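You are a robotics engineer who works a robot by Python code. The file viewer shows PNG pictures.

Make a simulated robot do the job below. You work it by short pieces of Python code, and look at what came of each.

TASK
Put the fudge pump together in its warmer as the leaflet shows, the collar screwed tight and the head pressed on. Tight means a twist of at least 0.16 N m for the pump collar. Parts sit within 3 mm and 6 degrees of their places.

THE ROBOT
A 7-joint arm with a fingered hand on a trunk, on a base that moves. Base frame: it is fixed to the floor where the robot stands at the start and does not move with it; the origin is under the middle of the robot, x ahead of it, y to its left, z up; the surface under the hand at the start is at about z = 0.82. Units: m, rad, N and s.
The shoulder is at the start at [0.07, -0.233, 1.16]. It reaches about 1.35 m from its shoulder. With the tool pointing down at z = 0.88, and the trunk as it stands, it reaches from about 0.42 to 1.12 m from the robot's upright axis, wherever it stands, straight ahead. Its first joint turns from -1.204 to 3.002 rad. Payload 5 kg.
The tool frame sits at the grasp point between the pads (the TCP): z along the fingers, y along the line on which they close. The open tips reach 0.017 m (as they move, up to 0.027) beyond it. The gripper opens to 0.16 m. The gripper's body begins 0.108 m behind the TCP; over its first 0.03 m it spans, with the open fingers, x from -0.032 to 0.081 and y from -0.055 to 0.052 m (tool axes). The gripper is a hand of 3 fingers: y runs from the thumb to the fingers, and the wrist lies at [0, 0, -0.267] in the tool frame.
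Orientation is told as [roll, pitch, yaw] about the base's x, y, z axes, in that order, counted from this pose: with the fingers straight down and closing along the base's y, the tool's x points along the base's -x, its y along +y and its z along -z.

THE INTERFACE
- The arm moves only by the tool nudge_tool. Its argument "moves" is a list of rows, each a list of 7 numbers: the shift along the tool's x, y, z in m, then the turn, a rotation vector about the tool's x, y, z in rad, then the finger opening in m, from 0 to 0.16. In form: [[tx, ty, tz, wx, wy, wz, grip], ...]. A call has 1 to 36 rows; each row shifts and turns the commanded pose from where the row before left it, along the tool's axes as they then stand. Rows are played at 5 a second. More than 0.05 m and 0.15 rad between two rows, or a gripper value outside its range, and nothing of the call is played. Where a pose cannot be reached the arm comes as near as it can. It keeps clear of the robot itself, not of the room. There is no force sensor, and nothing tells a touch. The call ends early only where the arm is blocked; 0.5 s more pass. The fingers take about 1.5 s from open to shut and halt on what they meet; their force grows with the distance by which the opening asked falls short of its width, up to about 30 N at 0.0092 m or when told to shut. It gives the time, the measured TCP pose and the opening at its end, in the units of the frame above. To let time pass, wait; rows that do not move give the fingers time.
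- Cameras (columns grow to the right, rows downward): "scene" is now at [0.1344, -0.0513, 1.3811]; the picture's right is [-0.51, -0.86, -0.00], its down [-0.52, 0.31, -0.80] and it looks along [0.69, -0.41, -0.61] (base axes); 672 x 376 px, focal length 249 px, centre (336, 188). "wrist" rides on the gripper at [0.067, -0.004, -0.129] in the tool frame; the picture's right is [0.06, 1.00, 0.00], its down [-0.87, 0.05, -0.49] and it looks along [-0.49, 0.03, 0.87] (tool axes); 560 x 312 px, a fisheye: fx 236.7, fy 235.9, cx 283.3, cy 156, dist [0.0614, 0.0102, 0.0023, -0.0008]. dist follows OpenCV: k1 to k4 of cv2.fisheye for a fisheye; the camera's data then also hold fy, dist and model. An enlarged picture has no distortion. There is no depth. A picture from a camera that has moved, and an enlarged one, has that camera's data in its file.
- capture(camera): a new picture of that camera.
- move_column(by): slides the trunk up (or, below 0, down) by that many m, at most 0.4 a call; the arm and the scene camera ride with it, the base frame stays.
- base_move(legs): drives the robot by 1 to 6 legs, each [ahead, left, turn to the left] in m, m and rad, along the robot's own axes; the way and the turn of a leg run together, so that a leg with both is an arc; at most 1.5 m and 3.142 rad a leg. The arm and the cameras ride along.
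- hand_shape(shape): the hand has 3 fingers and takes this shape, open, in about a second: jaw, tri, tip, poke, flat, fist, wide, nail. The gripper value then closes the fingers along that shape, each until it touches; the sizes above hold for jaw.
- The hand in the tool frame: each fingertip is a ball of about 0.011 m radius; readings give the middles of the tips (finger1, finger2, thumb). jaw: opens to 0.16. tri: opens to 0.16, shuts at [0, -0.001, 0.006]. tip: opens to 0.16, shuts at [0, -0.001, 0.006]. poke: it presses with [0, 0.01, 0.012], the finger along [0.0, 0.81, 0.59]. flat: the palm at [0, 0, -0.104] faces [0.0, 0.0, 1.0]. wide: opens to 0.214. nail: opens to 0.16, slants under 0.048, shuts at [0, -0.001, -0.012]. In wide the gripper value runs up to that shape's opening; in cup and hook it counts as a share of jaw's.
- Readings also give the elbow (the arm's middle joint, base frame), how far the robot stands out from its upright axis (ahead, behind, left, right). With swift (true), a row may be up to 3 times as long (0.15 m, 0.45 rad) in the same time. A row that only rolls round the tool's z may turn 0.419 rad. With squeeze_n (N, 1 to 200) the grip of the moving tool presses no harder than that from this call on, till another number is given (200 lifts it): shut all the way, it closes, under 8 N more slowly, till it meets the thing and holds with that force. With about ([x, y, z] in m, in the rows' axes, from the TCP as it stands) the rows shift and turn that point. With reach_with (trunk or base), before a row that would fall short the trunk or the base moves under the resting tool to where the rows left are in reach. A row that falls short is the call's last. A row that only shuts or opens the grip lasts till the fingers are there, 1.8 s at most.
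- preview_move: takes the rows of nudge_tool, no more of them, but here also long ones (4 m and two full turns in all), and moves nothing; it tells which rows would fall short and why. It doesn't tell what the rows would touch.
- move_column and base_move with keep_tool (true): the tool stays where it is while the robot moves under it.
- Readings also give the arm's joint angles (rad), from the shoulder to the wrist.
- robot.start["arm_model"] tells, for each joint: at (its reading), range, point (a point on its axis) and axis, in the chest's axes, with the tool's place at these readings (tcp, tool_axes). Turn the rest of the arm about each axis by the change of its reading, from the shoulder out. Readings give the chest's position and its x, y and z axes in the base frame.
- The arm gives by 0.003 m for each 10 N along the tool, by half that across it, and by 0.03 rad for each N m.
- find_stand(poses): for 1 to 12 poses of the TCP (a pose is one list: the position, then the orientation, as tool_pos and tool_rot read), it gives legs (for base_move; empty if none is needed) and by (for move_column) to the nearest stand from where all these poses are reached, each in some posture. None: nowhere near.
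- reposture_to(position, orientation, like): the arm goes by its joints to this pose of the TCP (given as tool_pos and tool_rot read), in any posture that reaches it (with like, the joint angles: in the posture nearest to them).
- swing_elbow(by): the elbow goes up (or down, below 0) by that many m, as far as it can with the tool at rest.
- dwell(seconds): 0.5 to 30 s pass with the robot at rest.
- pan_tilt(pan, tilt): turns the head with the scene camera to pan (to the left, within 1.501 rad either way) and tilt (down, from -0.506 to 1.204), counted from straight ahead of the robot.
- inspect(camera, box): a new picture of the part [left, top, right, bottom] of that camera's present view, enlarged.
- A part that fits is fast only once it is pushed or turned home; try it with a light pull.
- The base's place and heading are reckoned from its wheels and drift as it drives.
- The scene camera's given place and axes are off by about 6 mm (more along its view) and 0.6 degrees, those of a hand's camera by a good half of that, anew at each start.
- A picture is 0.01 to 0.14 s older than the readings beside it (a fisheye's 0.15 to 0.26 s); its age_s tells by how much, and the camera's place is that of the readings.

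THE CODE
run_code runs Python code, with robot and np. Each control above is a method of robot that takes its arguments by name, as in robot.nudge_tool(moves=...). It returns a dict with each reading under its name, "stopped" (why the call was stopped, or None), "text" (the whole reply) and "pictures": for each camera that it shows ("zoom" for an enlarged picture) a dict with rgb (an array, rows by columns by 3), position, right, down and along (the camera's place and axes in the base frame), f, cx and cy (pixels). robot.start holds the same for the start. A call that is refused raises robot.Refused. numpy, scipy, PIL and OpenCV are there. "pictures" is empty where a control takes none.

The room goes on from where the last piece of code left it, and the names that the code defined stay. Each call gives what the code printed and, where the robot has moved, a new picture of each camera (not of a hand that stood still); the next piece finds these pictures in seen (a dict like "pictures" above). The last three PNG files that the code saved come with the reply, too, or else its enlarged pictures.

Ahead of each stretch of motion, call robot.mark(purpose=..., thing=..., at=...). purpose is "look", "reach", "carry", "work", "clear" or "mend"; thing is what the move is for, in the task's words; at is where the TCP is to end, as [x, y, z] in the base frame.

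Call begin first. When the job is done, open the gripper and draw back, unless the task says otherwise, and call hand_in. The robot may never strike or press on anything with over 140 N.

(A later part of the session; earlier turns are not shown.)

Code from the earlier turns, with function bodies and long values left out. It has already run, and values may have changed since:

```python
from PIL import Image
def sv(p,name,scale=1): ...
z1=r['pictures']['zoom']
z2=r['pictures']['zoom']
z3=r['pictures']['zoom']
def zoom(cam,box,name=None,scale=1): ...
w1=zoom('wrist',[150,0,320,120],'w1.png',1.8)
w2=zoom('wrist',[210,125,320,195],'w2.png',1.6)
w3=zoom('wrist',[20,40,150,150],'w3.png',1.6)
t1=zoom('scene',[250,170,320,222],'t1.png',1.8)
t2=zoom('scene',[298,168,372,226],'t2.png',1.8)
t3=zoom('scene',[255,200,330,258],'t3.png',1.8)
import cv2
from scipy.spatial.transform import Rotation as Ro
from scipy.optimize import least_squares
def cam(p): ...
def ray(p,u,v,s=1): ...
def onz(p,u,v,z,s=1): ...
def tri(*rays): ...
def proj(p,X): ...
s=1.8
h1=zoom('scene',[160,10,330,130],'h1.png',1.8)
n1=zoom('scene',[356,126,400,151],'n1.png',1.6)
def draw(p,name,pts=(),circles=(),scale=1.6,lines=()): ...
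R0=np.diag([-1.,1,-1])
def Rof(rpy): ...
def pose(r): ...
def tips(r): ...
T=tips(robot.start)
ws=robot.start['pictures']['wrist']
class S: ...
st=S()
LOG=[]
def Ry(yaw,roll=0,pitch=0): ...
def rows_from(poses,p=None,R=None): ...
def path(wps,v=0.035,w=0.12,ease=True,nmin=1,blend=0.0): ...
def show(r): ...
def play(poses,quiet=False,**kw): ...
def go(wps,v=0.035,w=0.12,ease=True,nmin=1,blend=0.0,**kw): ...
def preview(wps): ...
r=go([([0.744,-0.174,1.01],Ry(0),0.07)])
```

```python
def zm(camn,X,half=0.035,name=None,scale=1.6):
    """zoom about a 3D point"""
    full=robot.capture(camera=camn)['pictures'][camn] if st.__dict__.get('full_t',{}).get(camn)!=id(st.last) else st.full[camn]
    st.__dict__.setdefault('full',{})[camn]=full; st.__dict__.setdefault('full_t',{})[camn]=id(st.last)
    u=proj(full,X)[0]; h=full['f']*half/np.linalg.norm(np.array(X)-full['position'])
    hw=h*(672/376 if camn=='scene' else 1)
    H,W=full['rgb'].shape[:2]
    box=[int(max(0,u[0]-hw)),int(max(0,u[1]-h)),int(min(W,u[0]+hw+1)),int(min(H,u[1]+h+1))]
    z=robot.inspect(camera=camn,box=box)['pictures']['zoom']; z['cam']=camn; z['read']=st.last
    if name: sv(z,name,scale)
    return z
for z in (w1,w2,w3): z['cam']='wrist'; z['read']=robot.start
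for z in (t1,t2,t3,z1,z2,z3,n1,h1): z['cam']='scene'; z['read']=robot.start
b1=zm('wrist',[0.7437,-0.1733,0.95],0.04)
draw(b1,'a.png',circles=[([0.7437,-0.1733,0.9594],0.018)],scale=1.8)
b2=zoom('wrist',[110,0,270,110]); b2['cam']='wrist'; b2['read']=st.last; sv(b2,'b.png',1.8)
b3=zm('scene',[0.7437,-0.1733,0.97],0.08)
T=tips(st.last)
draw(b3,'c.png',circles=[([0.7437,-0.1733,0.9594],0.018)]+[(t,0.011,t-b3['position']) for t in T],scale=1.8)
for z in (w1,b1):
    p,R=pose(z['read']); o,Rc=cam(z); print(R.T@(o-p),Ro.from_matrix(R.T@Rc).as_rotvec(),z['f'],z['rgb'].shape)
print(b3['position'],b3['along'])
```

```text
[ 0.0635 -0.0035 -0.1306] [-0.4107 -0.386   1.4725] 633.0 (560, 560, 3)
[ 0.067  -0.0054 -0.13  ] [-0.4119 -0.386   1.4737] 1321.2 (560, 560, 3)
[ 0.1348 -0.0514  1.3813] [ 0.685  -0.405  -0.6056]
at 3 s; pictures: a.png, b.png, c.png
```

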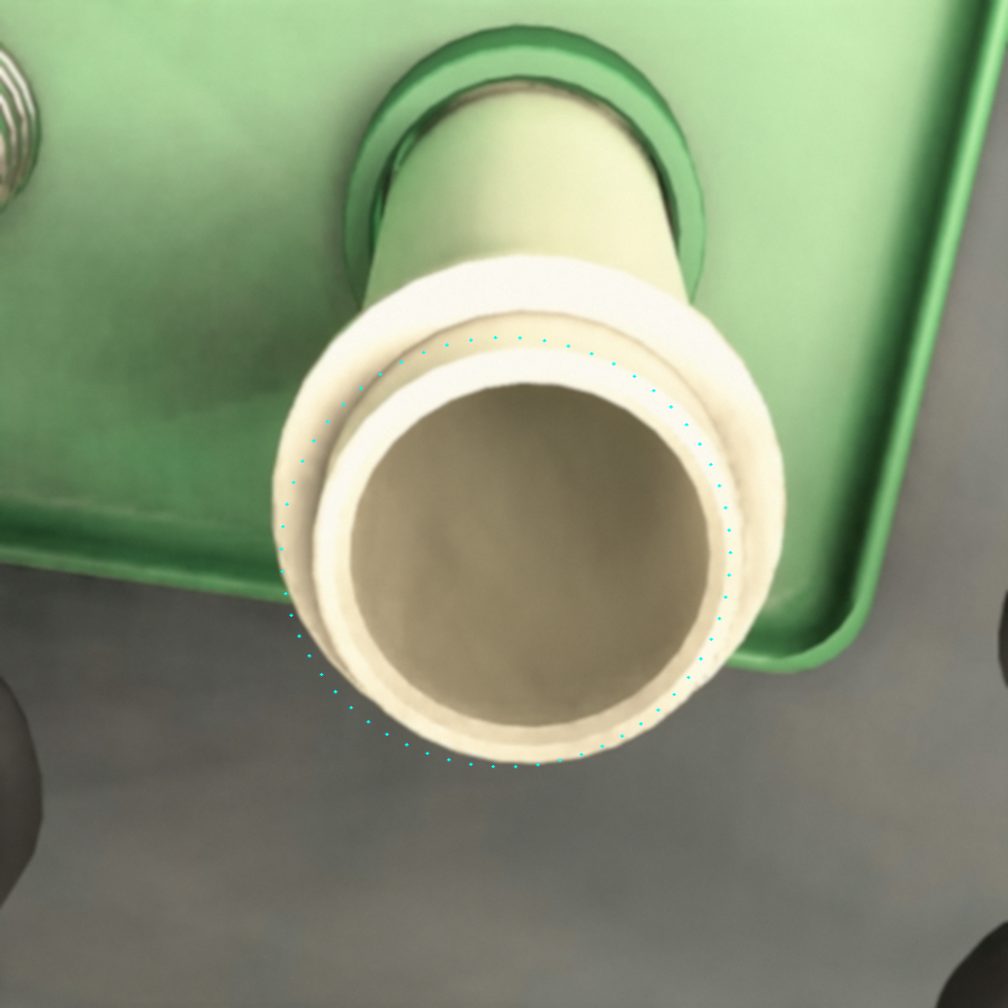

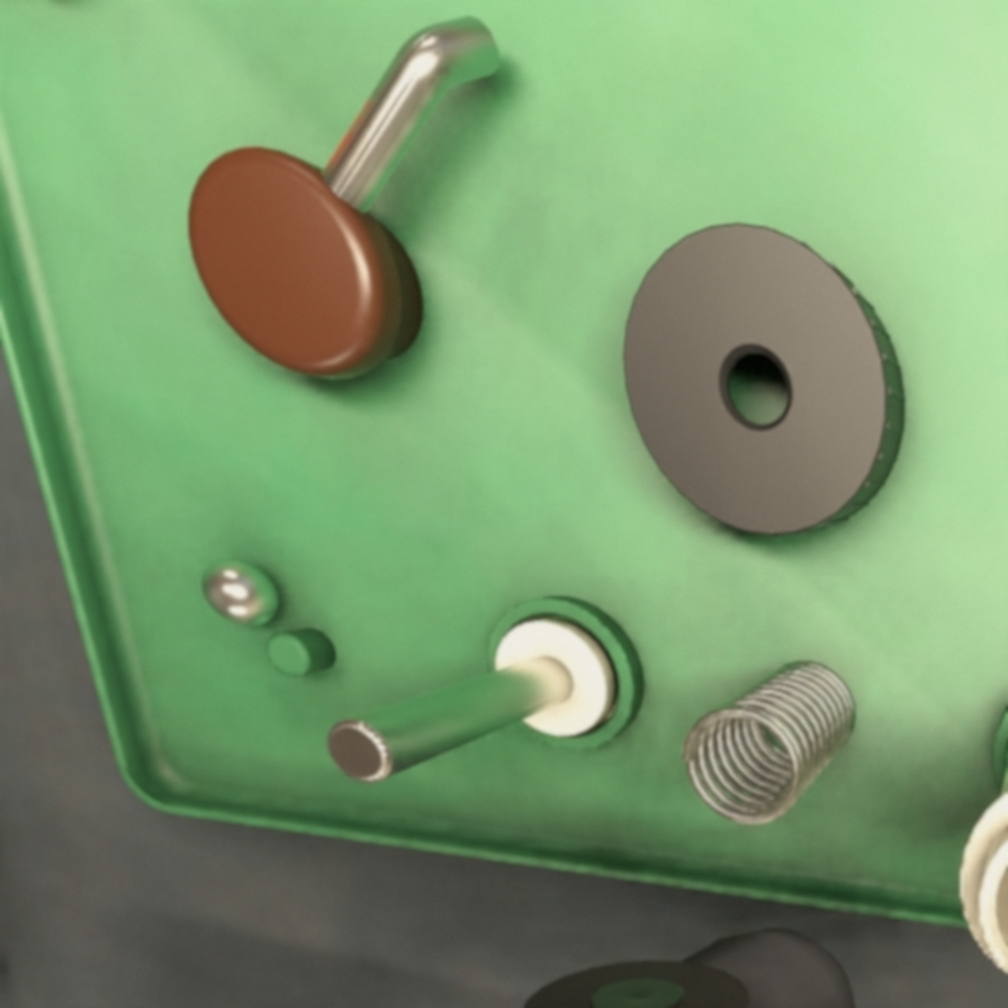

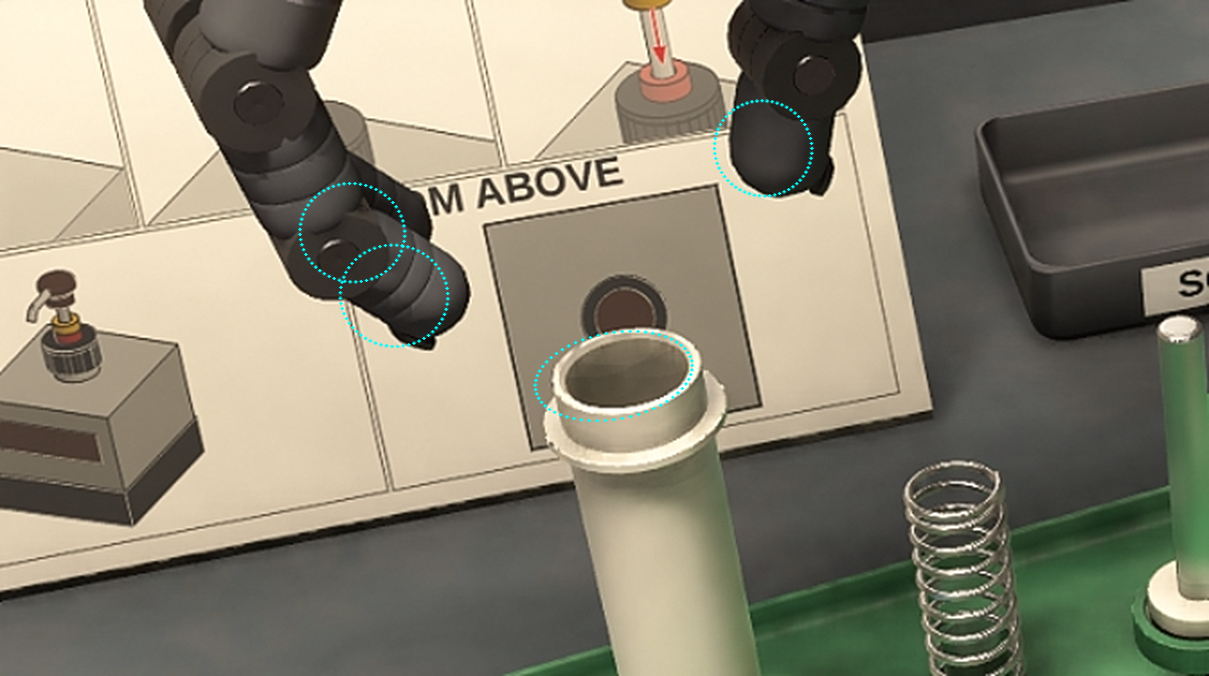

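```python
from scipy.ndimage import map_coordinates, gaussian_filter
def basis(n):
    n=np.array(n,float);n/=np.linalg.norm(n)
    a=np.array([1.,0,0])-n[0]*n; a/=np.linalg.norm(a); return a,np.cross(n,a),n
def circ(C,r,t,n=(0,0,1)):
    a,b,n=basis(n); return np.array(C)+r*(np.outer(np.cos(t),a)+np.outer(np.sin(t),b))
def rays(p,uv):
    o,R=cam(p); uv=np.atleast_2d(uv)
    d=np.stack([(uv[:,0]-p['cx'])/p['f'],(uv[:,1]-p['cy'])/p['f'],np.ones(len(uv))],1)@R.T
    return o,d
def plane_pts(p,uv,C,n=(0,0,1)):
    o,d=rays(p,uv); n=np.array(n,float)
    return o+d*(((np.array(C)-o)@n)/(d@n))[:,None]
def edges(p,C,r,n=(0,0,1),S=6,pol=0,arc=(0,360),N=72,sig=0.8):
    t=np.radians(np.linspace(arc[0],arc[1],N,endpoint=False))
    u=proj(p,circ(C,r,t,n)); tg=proj(p,circ(C,r,t+1e-3,n))-u
    nr=np.stack([tg[:,1],-tg[:,0]],1); nr/=np.linalg.norm(nr,axis=1)[:,None]
    out=proj(p,circ(C,r*1.01,t,n))-u; nr*=np.sign((nr*out).sum(1))[:,None]
    im=gaussian_filter(p['rgb'].astype(float),(sig,sig,0))
    ss=np.arange(-S,S+.01,.25); E=[]
    H,W=im.shape[:2]
    for a,b in zip(u,nr):
        q=a+ss[:,None]*b
        if q.min()<1 or q[:,0].max()>W-2 or q[:,1].max()>H-2: continue
        v=np.stack([map_coordinates(im[...,k],[q[:,1],q[:,0]],order=1) for k in range(3)],1)
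        g=v[4:]-v[:-4]
        sc=np.linalg.norm(g,axis=1) if pol==0 else pol*g.sum(1)/1.732
        i=np.argmax(sc)
        if sc[i]<3 or i==0 or i==len(sc)-1: continue
        j=slice(max(0,i-4),i+5); w=np.clip(sc[j]-0.7*sc[i],0,None)
        E.append(a+b*(ss[2:-2][j]@w/w.sum()))
    return np.array(E)
def fitc(p,C,r,n=(0,0,1),S=(10,5,3),fixr=False,**kw):
    """fit a circle in the plane through C; with fixr the depth is free instead"""
    C=np.array(C,float); a,b,n=basis(n)
    for s_ in S:
        E=edges(p,C,r,n,s_,**kw); k=p['f']/np.linalg.norm(C-p['position'])
        if fixr:
            f=lambda x:(np.linalg.norm(plane_pts(p,E,x,n)-x,axis=1)-r)*k
            so=least_squares(f,C,loss='soft_l1',f_scale=0.5,x_scale=1e-3); C=so.x
        else:
            Q=plane_pts(p,E,C,n)
            f=lambda x:(np.linalg.norm(Q-(C+x[0]*a+x[1]*b),axis=1)-x[2])*k
            so=least_squares(f,[0,0,r],loss='soft_l1',f_scale=0.5,x_scale=1e-3); C=C+so.x[0]*a+so.x[1]*b; r=so.x[2]
    res=so.fun; good=np.abs(res)<1.5
    return dict(C=C,r=r,E=E[good],rms=float(np.sqrt(np.mean(res[good]**2))),n=int(good.sum()),N=len(res),p=p)
OBS=[]
def ob(name,p,u,v,s,z,r,add=True,**kw):
    f=fitc(p,onz(p,u,v,z,s),r,**kw); print(name,p['cam'],f['C'],round(f['r'],5),'rms',round(f['rms'],2),f['n'],f['N'])
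    if add: OBS.append((name,p,f['E'],f['C'],f['r']))
    return f
s=1.8
ob('barrel_in',b1,530,555,s,0.9594,0.0143,pol=1)
ob('barrel_in',w1,748,792,s,0.9594,0.0143,pol=1,S=(5,3,2))
ob('barrel_in',t1,361,146,s,0.9594,0.0143,pol=1,S=(4,3,2))
ob('barrel_in',b3,628,371,s,0.9594,0.0143,pol=1,S=(4,3,2))
ob('collar',w1,562,487,s,0.8606,0.029,S=(5,3,2))
ob('collar',b2,756,385,s,0.8606,0.029,S=(6,3,2))
ob('collar',t3,739,158,s,0.8606,0.029,S=(6,3,2))
ob('rod',b2,356,750,s,0.93,0.0045,S=(4,3,2),pol=1)
ob('red',w1,135,205,s,0.8404,0.0135,S=(4,3,2))
ob('red',t2,868,563,s,0.8404,0.0135,S=(4,3,2))
ob('yellow',w1,831,333,s,0.8404,0.0135,S=(4,3,2),pol=-1)
ob('yellow',t3,484,493,s,0.8404,0.0135,S=(4,3,2),pol=-1)
f=ob('neck',n1,503,276,1.6,0.996,0.0235,S=(4,3,2),add=False)
draw(n1,'a.png',circles=[(f['C'],f['r']),(f['C'],0.0195),(f['C']-[0,0,0.002],0.018),(f['C']-[0,0,0.026],0.0235)])
```

```text
barrel_in wrist [ 0.7435 -0.1714  0.9594] 0.01441 rms 0.15 72 72
barrel_in wrist [ 0.7444 -0.1709  0.9594] 0.01426 rms 0.09 72 72
barrel_in scene [ 0.7427 -0.1762  0.9594] 0.01413 rms 0.31 72 72
barrel_in scene [ 0.7427 -0.1762  0.9594] 0.01416 rms 0.33 72 72
collar wrist [ 0.6643 -0.2455  0.8606] 0.02927 rms 0.49 49 49
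collar wrist [ 0.6636 -0.2464  0.8606] 0.02831 rms 0.3 70 70
collar scene [ 0.6632 -0.2506  0.8606] 0.02835 rms 0.41 69 69
rod wrist [ 0.7311 -0.3105  0.93  ] 0.0046 rms 0.42 68 68
red wrist [ 0.5871 -0.3934  0.8404] 0.01386 rms 0.09 72 72
red scene [ 0.5875 -0.397   0.8404] 0.01372 rms 0.25 71 71
yellow wrist [ 0.6094 -0.1507  0.8404] 0.01375 rms 0.07 72 72
yellow scene [ 0.6085 -0.1567  0.8404] 0.01373 rms 0.18 72 72
neck scene [ 0.7476 -0.5778  0.996 ] 0.02275 rms 0.58 60 61
at 3 s; pictures: a.png
```

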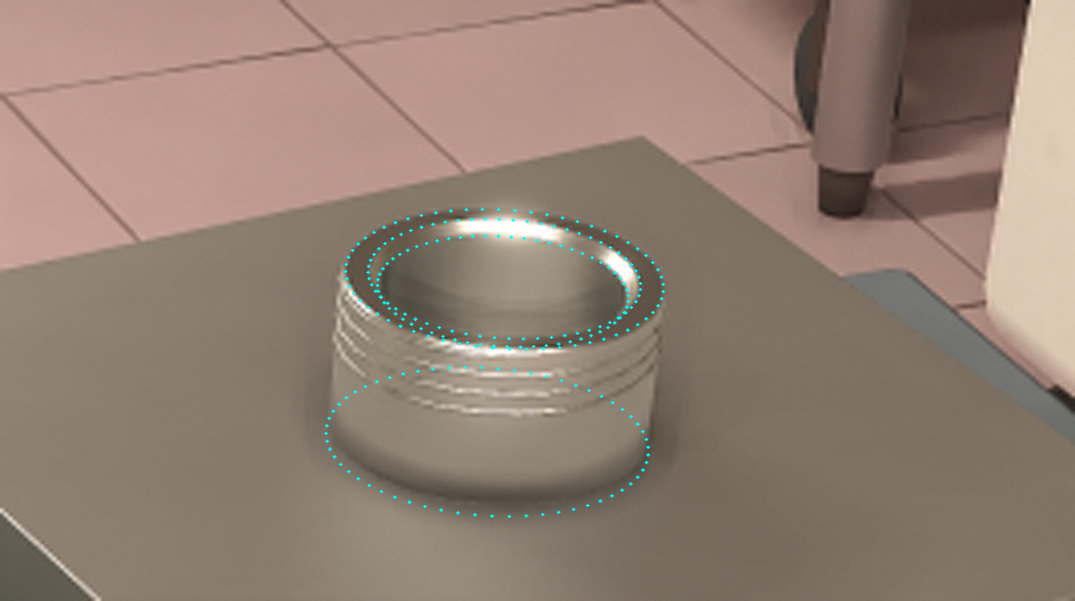

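```python
CT=np.array([0.067,-0.004,-0.129])
def tcp_cam(z):
    p,R=pose(z['read']); return np.array(z['position'])-R@CT,R
pc,Rc=tcp_cam(b1); print(pc, tcp_cam(w1)[0], st.p)
T=pc+np.array(st.last['fingertips'])@Rc.T
f1=zm('wrist',(T[0]+T[1])/2,0.04); draw(f1,'a.png',pts=T,circles=[(t,0.011,t-f1['position']) for t in T],scale=1.5)
f2=zm('wrist',T[2],0.03); draw(f2,'b.png',pts=T,circles=[(t,0.011,t-f1['position']) for t in T],scale=1.5)
f3=zm('scene',pc+[0,0,-0.01],0.045); draw(f3,'c.png',pts=T,circles=[(t,0.011,t-f3['position']) for t in T],scale=1.8)
print(f1['position'],b1['position'],b2['position'],seen['wrist']['position'])
```

```text
[ 0.7455 -0.173   1.0126] [ 0.7059 -0.154   1.1993] [ 0.744 -0.174  1.01 ]
[ 0.6786 -0.1771  1.1417] [ 0.6786 -0.1771  1.1417] [ 0.6786 -0.1771  1.1417] [ 0.6786 -0.1771  1.1417]
at 3 s; pictures: a.png, b.png, c.png
```

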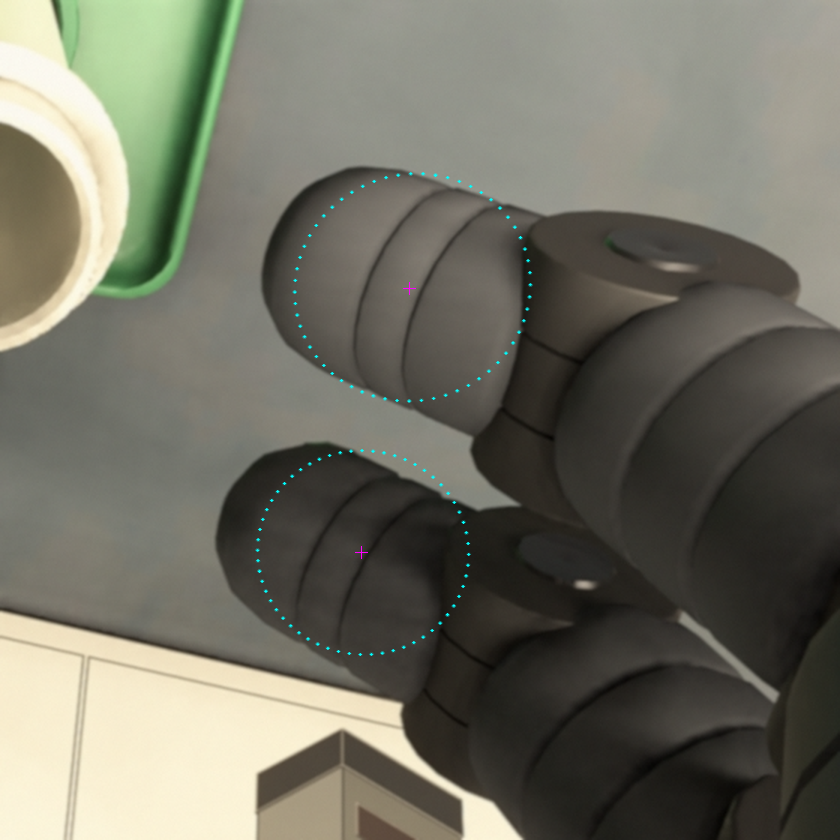

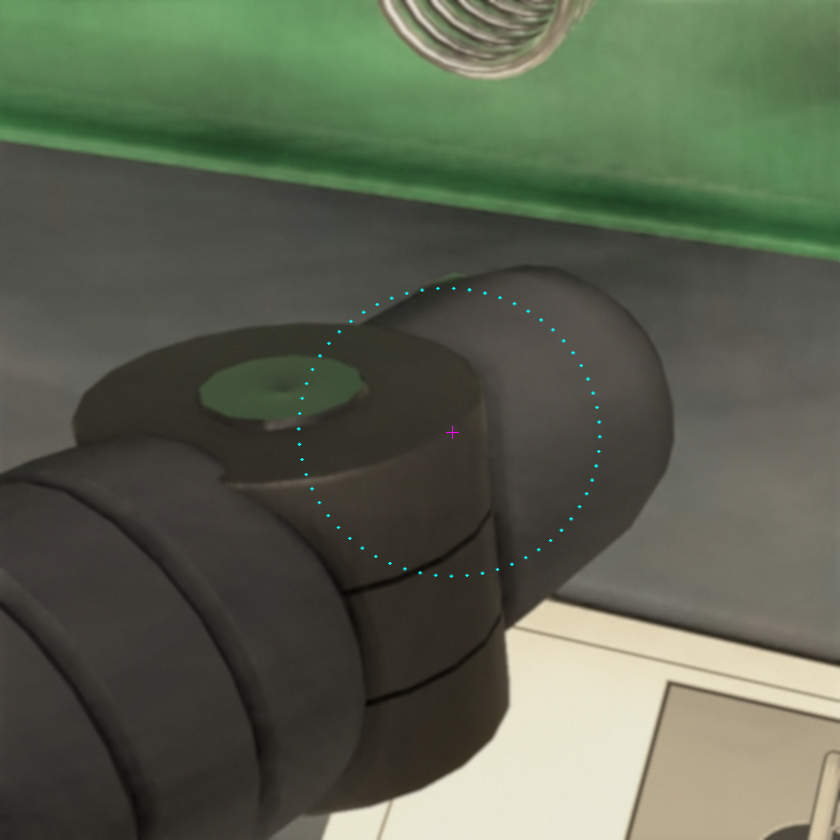

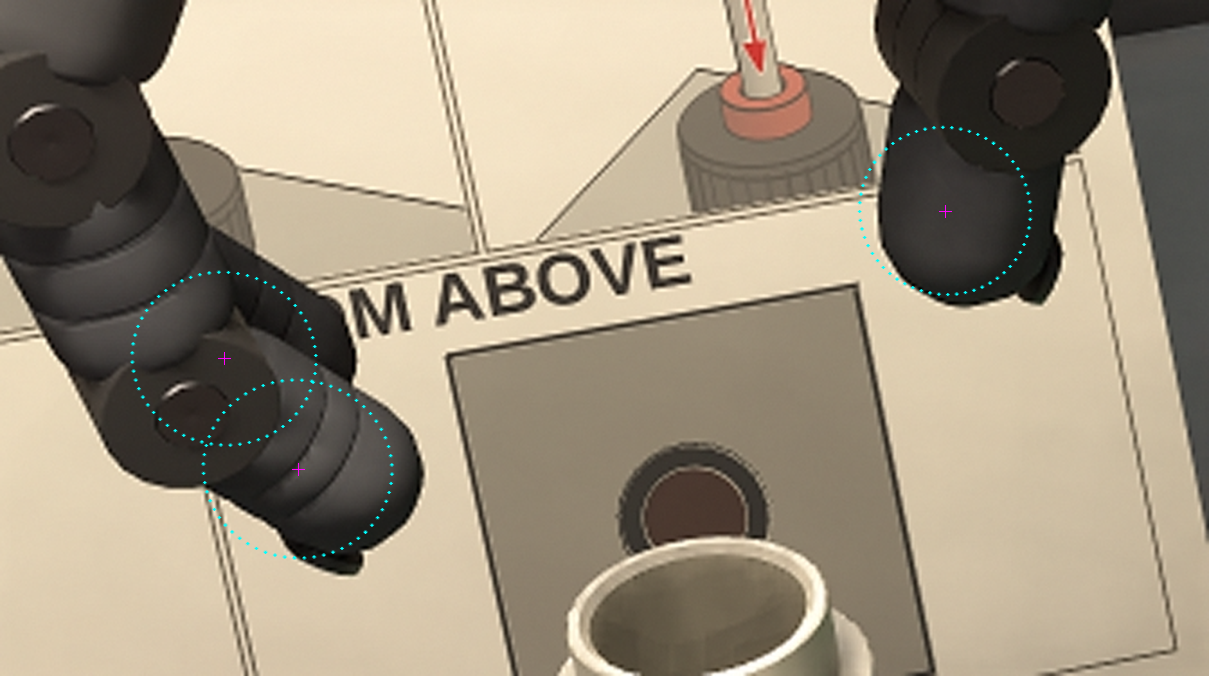

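```python
r=robot.capture(camera='wrist'); print({k:v for k,v in r.items() if k!='pictures'})
r=robot.preview_move(moves=[[0,0,0,0,0,0,0.07]]); print({k:v for k,v in r.items() if k!='pictures'})
print(T)
a=st.last['pictures']['wrist']['rgb'];b=robot.capture(camera='wrist')['pictures']['wrist']['rgb']
Image.fromarray(np.vstack([a[80:220,150:420],b[80:220,150:420]])).resize((1080,1120),Image.LANCZOS).save('a.png')
```

```text
{'stopped': None, 'text': 'taken', 'taken': ''}
{'stopped': None, 'text': 'every row is in reach\nfingertips at the last pose, as now bent (base frame): [[0.729, -0.129, 1.006], [0.759, -0.129, 1.006], [0.744, -0.219, 1.007]]', 'every row is in reach': '', 'fingertips at the last pose, as now bent (base frame)': [[0.729, -0.129, 1.006], [0.759, -0.129, 1.006], [0.744, -0.219, 1.007]]}
[[ 0.7302 -0.1296  1.0066]
 [ 0.7608 -0.1283  1.0062]
 [ 0.7452 -0.2191  1.008 ]]
Traceback (most recent call last):
  File "code12", line 5, in <module>
    a=st.last['pictures']['wrist']['rgb'];b=robot.capture(camera='wrist')['pictures']['wrist']['rgb']
      ~~~~~~~~~~~~~~~~~~~^^^^^^^^^
KeyError: 'wrist'
at 3 s; pictures: scene, wrist
```

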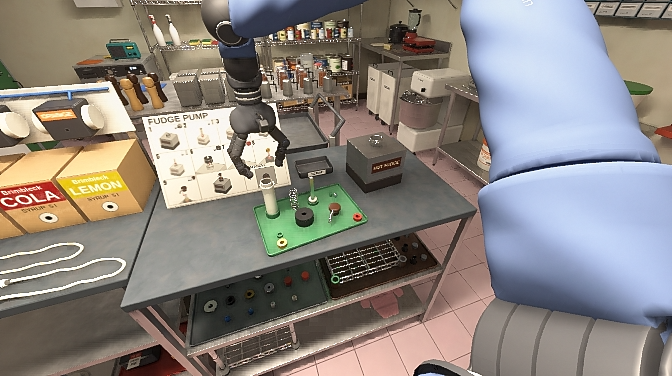

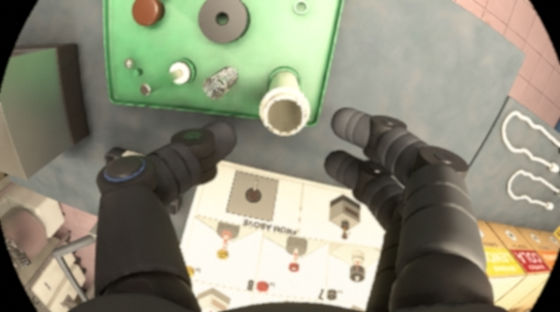

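```python
PTS=[]
def pt(name,p,u,v,s=1,sig=1.0): PTS.append((name,p,np.array([(u+.5)/s-.5,(v+.5)/s-.5]),sig))
OBS=[o for o in OBS if not (o[0]=='collar' and o[1] is w1) and o[0]!='rod']
pt('hubF',f1,662,246,1.5,2); pt('hubF',f3,190,412,1.8,1.5)
pt('hubT',f2,283,388,1.5,2); pt('hubT',f3,1027,93,1.8,1.0)
pt('rod',t1,944,99,1.8); pt('rod',w1,345,707,1.8); pt('rod',b2,355,751,1.8)
pt('ball',t2,609,320,1.8); pt('ball',w1,224,605,1.8); pt('ball',b2,241,594,1.8)
pt('peg',t2,555,294,1.8); pt('peg',w1,253,643,1.8); pt('peg',b2,290,654,1.8)
pt('collarc',t1,852,565,1.8); pt('collarc',w1,562,487,1.8); pt('collarc',b2,756,386,1.8)
pt('wc1',z3,422,182); pt('wc1',w3,585,399,1.6)
pt('wc2',z3,321,89); pt('wc2',w3,680,708,1.6)
pt('wc3',z3,603,137); pt('wc3',w3,197,330,1.6)
pt('wc4',z3,488,56); pt('wc4',w3,371,664,1.6); pt('wc4',n1,641,137,1.6)
OFF={'scene':np.zeros(6),'wrist':np.zeros(6)}; VN={}
def vkey(p): return tuple(np.round(p['position'],4))
def cor(p,off=None,vn=None):
    off=OFF[p['cam']] if off is None else off
    if vn is None: vn=VN.get(vkey(p),np.zeros(6))
    o,R=cam(p); R2=R@Ro.from_rotvec(off[3:]+vn[3:]).as_matrix()
    q=dict(p); q['position']=o+R@off[:3]+vn[:3]; q['right'],q['down'],q['along']=R2.T; q['raw']=p
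    return q
PRI=[]
def BA(verbose=True,vs=(0.0007,0.001)):
    global FE
    cn=sorted({o[0] for o in OBS}); pn=sorted({o[0] for o in PTS})
    views=sorted({(o[1]['cam'],vkey(o[1])) for o in OBS+PTS})
    x0=[OFF['scene'],OFF['wrist']]+[VN.get(v[1],np.zeros(6)) for v in views]
    for n in cn:
        o=[o for o in OBS if o[0]==n][0]; x0.append([*o[3],o[4]])
    for n in pn: x0.append(tri(*[ray(o[1],*o[2]) for o in PTS if o[0]==n])[0])
    x0=np.concatenate(x0); iv=12; ic=iv+6*len(views); ip=ic+4*len(cn)
    def un(x): return {'scene':x[:6],'wrist':x[6:12]},{v[1]:x[iv+6*i:iv+6*i+6] for i,v in enumerate(views)},{**{n:x[ic+4*i:ic+4*i+4] for i,n in enumerate(cn)},**{n:x[ip+3*i:ip+3*i+3] for i,n in enumerate(pn)}}
    def f(x,det=False):
        off,vn,F=un(x); cache={}
        def C(p):
            if id(p) not in cache: cache[id(p)]=cor(p,off[p['cam']],vn[vkey(p)])
            return cache[id(p)]
        res=[off['scene']/np.array([.003,.003,.005,.006,.006,.006]),off['wrist']/np.array([.0017,.0017,.003,.0035,.0035,.0035])]
        for c,k in views: res.append(vn[k]/(np.array([vs[0]]*3+[vs[1]]*3) if c=='wrist' else np.array([.0003]*3+[.0003]*3)))
        for n,p,E,_,_ in OBS:
            q=C(p); c=F[n]; E=E[::3]
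            e=(np.linalg.norm(plane_pts(q,E,c[:3])-c[:3],axis=1)-c[3])*q['f']/np.linalg.norm(c[:3]-q['position'])
            res.append((e-e.mean())/0.3/np.sqrt(len(E)/4)); res.append([e.mean()/0.3])
            if det: print('  ',n,p['cam'],round(e.mean(),2),round(e.std(),2))
        for n,p,uv,sg in PTS:
            e=proj(C(p),F[n])[0]-uv; res.append(e/sg)
            if det and np.abs(e).max()>1.5*sg: print('  ',n,p['cam'],e.round(1))
        for fn in PRI: res.append(np.atleast_1d(fn(F,off,vn)))
        return np.concatenate(res)
    so=least_squares(f,x0,x_scale=1e-3,loss='soft_l1',f_scale=2)
    off,vn,FE=un(so.x); OFF.update(off); VN.update(vn)
    sd=np.sqrt(np.diag(np.linalg.pinv(so.jac.T@so.jac))); so_,_,sF=un(sd)
    if verbose:
        f(so.x,True)
        for k in off: print(k,(off[k]*1000).round(1),'+-',(so_[k]*1000).round(1))
        for c,k in views: print(c,k,(vn[k]*1000).round(1))
        for n in FE: print(n,FE[n],(sF[n]*1000).round(1))
PRI.append(lambda F,o,v:[(F['red'][2]-F['yellow'][2])/0.0005]+[(F[a][2]-F['wc1'][2])/0.0005 for a in('wc2','wc3','wc4')])
BA()
for n in ('hubF','hubT'): print(n,Rc.T@(FE[n]-pc))
```

```text
barrel_in wrist 0.38 0.17
   barrel_in wrist -0.31 0.16
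   barrel_in scene -0.5 0.34
   barrel_in scene -0.44 0.39
   collar wrist -0.07 0.32
   collar scene 0.07 0.35
   red wrist 0.05 0.21
   red scene -0.03 0.23
   yellow wrist -0.08 0.3
   yellow scene 0.05 0.23
   hubF wrist [3.3 2.9]
   hubF scene [14.2  1.6]
   hubT wrist [-4.1  0.2]
   hubT scene [-2.6  1.1]
scene [-2.5  0.2 -7.3 -2.6 -0.4 -0.5] +- [2.4 2.1 3.6 2.2 3.  2.4]
wrist [-1.  -0.1  1.1 -1.5  2.3 -0.4] +- [1.7 1.6 2.7 2.6 2.3 2.8]
scene (np.float64(0.1344), np.float64(-0.0513), np.float64(1.3811)) [-0.1  0.   0.1 -0.   0.   0. ]
scene (np.float64(0.1348), np.float64(-0.0514), np.float64(1.3813)) [ 0.1 -0.  -0.1  0.  -0.  -0. ]
wrist (np.float64(0.639), np.float64(-0.1581), np.float64(1.3284)) [-0.4 -0.3 -0.3  0.2 -0.5 -0.8]
wrist (np.float64(0.6786), np.float64(-0.1771), np.float64(1.1417)) [ 0.4  0.1  0.3 -0.3  0.7  0.7]
barrel_in [ 0.7454 -0.1716  0.957   0.0145] [2.3 1.9 2.9 0.1]
collar [ 0.6649 -0.247   0.8568  0.0286] [2.3 1.9 3.2 0.2]
red [ 0.5881 -0.3951  0.8366  0.0139] [2.4 2.3 3.3 0.1]
yellow [ 0.6098 -0.1518  0.8363  0.0139] [2.2 1.9 3.3 0.1]
ball [ 0.7177 -0.39    0.8324] [2.5 2.4 3.4]
collarc [ 0.6648 -0.2468  0.8573] [2.3 1.9 3.2]
hubF [ 0.72   -0.1152  1.0233] [2.2 1.9 2.7]
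hubT [ 0.7332 -0.2235  1.0288] [2.3 1.9 2.7]
peg [ 0.7309 -0.3785  0.8375] [2.5 2.4 3.5]
rod [ 0.7321 -0.3096  0.9296] [2.4 2.1 3.1]
wc1 [ 0.6808 -0.4925  0.9693] [2.5 2.7 3. ]
wc2 [ 0.8342 -0.5084  0.9694] [3.  2.9 3.1]
wc3 [ 0.6644 -0.6448  0.9693] [2.7 3.4 3. ]
wc4 [ 0.818  -0.6617  0.9693] [3.1 3.6 3.1]
hubF [ 0.0255  0.0578 -0.0106]
hubT [ 0.0123 -0.0505 -0.0162]
at 3 s; pictures: none, as the robot has not moved
```

```python
full=seen['wrist']
draw(full,'a.png',pts=list(T)+[FE['hubF'],FE['hubT']],circles=[(t,0.011,t-full['position']) for t in T]+[([0.7435,-0.1714,0.9594],0.0144)],scale=3)
im=Image.open('a.png').crop((450,200,1350,650)).resize((1350,675),Image.LANCZOS); im.save('a.png')
for z,u,v in ((f1,662,246),(f2,283,388)):
    o,d=ray(z,u,v,1.5); print(proj(full,o+d*0.13),{k:v for k,v in z.items() if k not in('rgb','read')})
print({k:v for k,v in f3.items() if k not in('rgb','read')})
f4=zm('scene',pc+[0,0,0.03],0.09); draw(cor(f4),'b.png',pts=list(T)+[FE['hubF'],FE['hubT']],circles=[(t,0.011,t-f4['position']) for t in T],scale=1.8)
```

```text
[[389.0113 120.7372]] {'position': array([ 0.6786, -0.1771,  1.1417]), 'right': array([-0.0613,  0.9982,  0.002 ]), 'down': array([0.87  , 0.0525, 0.4903]), 'along': array([ 0.4893,  0.0318, -0.8716]), 'f': 986.8, 'cx': -27.8, 'cy': 320.8, 'age_s': 0.224, 'cam': 'wrist'}
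[[192.4748 135.7384]] {'position': array([ 0.6786, -0.1771,  1.1417]), 'right': array([-0.0613,  0.9982,  0.002 ]), 'down': array([0.87  , 0.0525, 0.4903]), 'along': array([ 0.4893,  0.0318, -0.8716]), 'f': 1286.0, 'cx': 703.6, 'cy': 373.8, 'age_s': 0.224, 'cam': 'wrist'}
{'position': array([ 0.1348, -0.0514,  1.3813]), 'right': array([-0.5094, -0.8605, -0.0007]), 'down': array([-0.5208,  0.309 , -0.7958]), 'along': array([ 0.685 , -0.405 , -0.6056]), 'f': 2992.9, 'cx': 1224.0, 'cy': 422.0, 'age_s': 0.053, 'cam': 'scene'}
at 3 s; pictures: a.png, b.png
```

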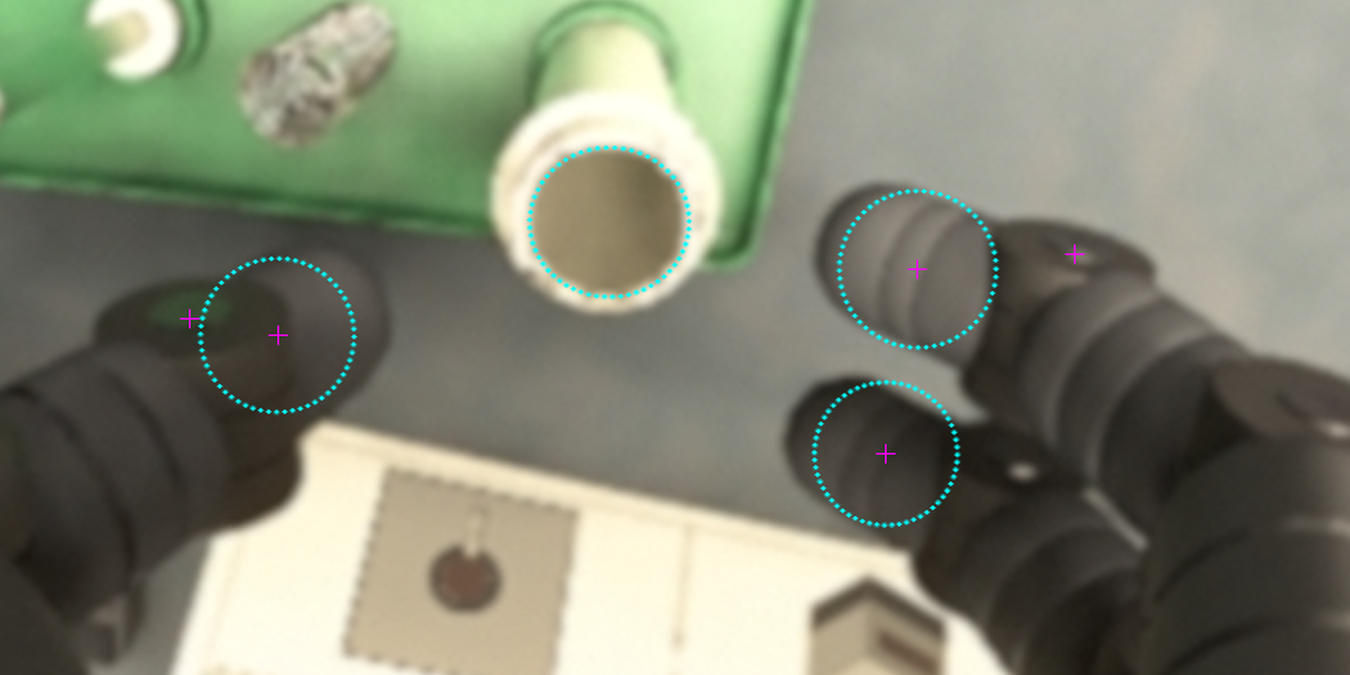

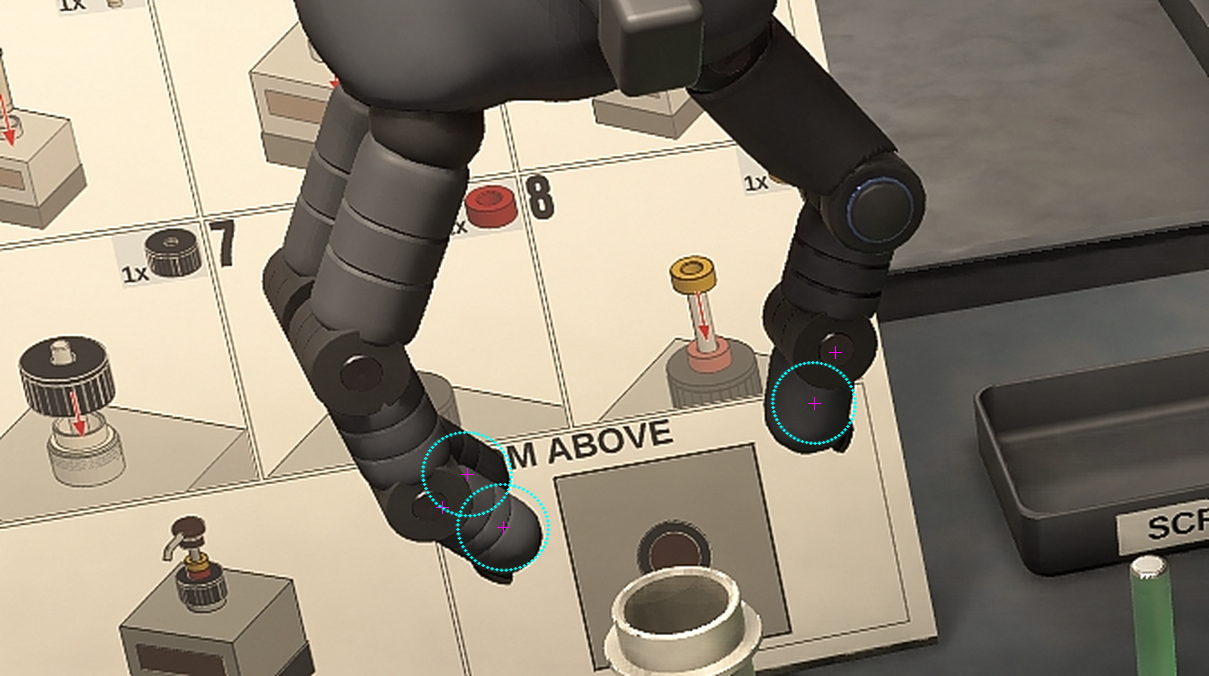

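```python
r=robot.dwell(seconds=0.6); st.last=r; show(r)
g1=zm('wrist',(T[0]+T[1])/2,0.04); 
pc,Rc=tcp_cam(g1); print(pc)
T=pc+np.array(st.last['fingertips'])@Rc.T
draw(g1,'a.png',pts=T,circles=[(t,0.011,t-f1['position']) for t in T],scale=1.5)
g2=zm('wrist',[0.7437,-0.1733,0.95],0.04)
ob('barrel_in',g2,530,555,1.8,0.9594,0.0143,pol=1,add=False)
g3=zm('scene',pc+[0,0,0.03],0.09); draw(cor(g3),'b.png',pts=list(T)+[FE['hubF'],FE['hubT']],circles=[(t,0.011,t-f4['position']) for t in T],scale=1.8)
```

```text
t 3.2 stopped None pos [ 0.7456 -0.1717  1.0115] rot [0.001, 0.001, 0.0] w 0.069 | err mm [1.6 2.3 1.5] mrad [ 1.  1. -0.]
  q [2.311, 0.52, -2.208, 1.855, -1.18, 0.538, 1.237] tips [[0.0147, 0.0454, 0.0056], [-0.0147, 0.0452, 0.0054], [0.0001, -0.0462, 0.0052]] chest [0.0061, -0.0043, 1.1595]
[ 0.7457 -0.1731  1.0125]
barrel_in wrist [ 0.7437 -0.1717  0.9594] 0.01437 rms 0.15 72 72
at 3 s; pictures: scene, wrist, a.png, b.png
```

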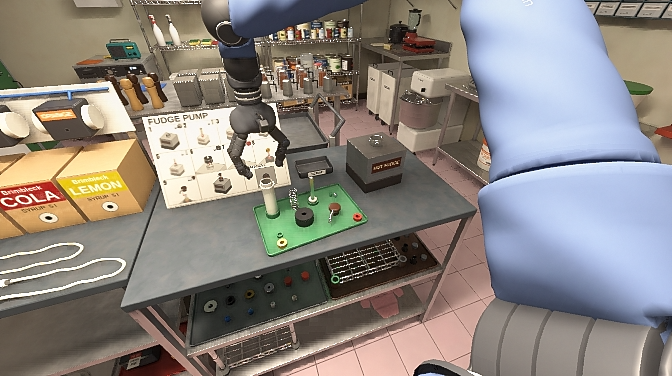

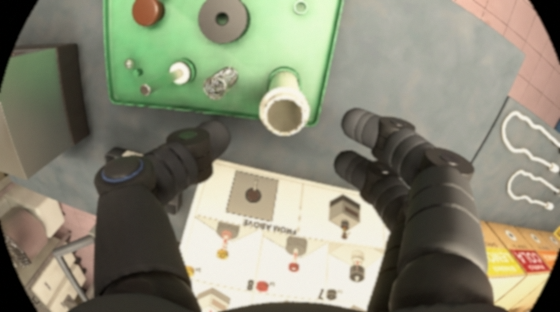

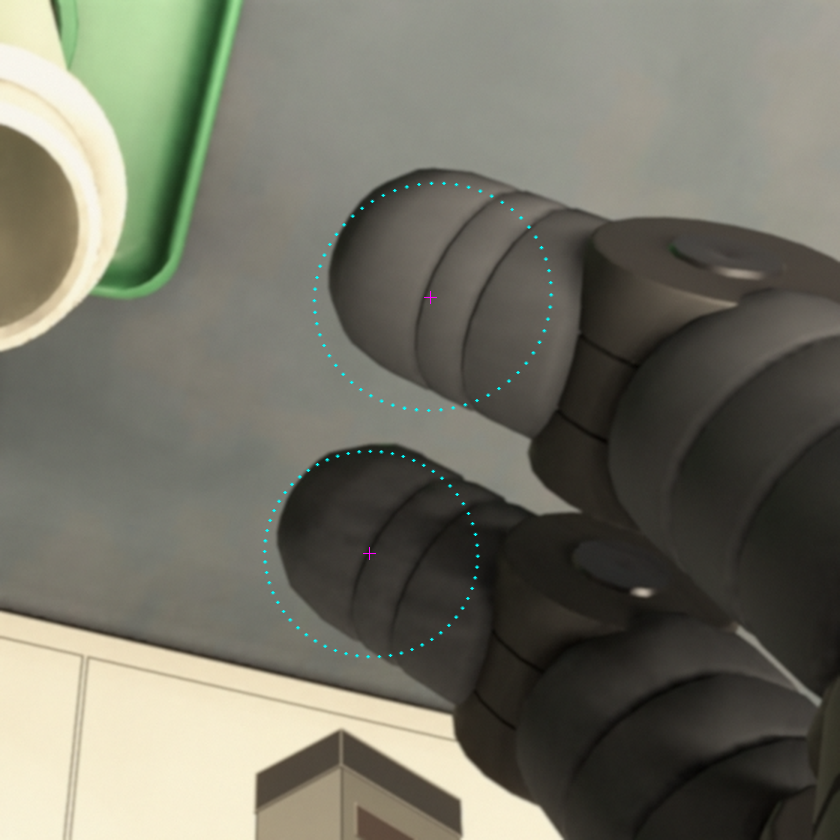

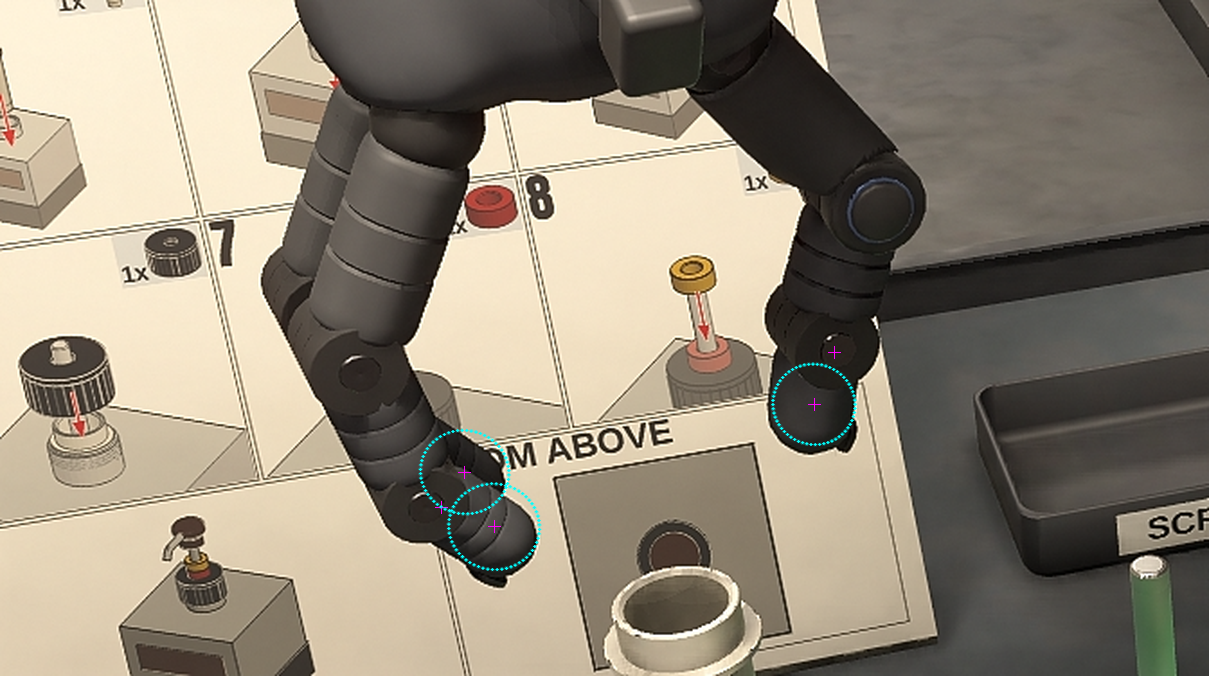

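```python
g4=zm('wrist',T[2],0.03); draw(g4,'a.png',pts=T,circles=[(t,0.011,t-g4['position']) for t in T],scale=1.5)
g5=zm('scene',pc+[0,0,-0.01],0.045); sv(g5,'b.png',1.8)
g6=zoom('wrist',[110,0,270,110]); g6['cam']='wrist'; g6['read']=st.last; sv(g6,'c.png',1.8)
```

```text
at 3 s; pictures: a.png, b.png, c.png
```

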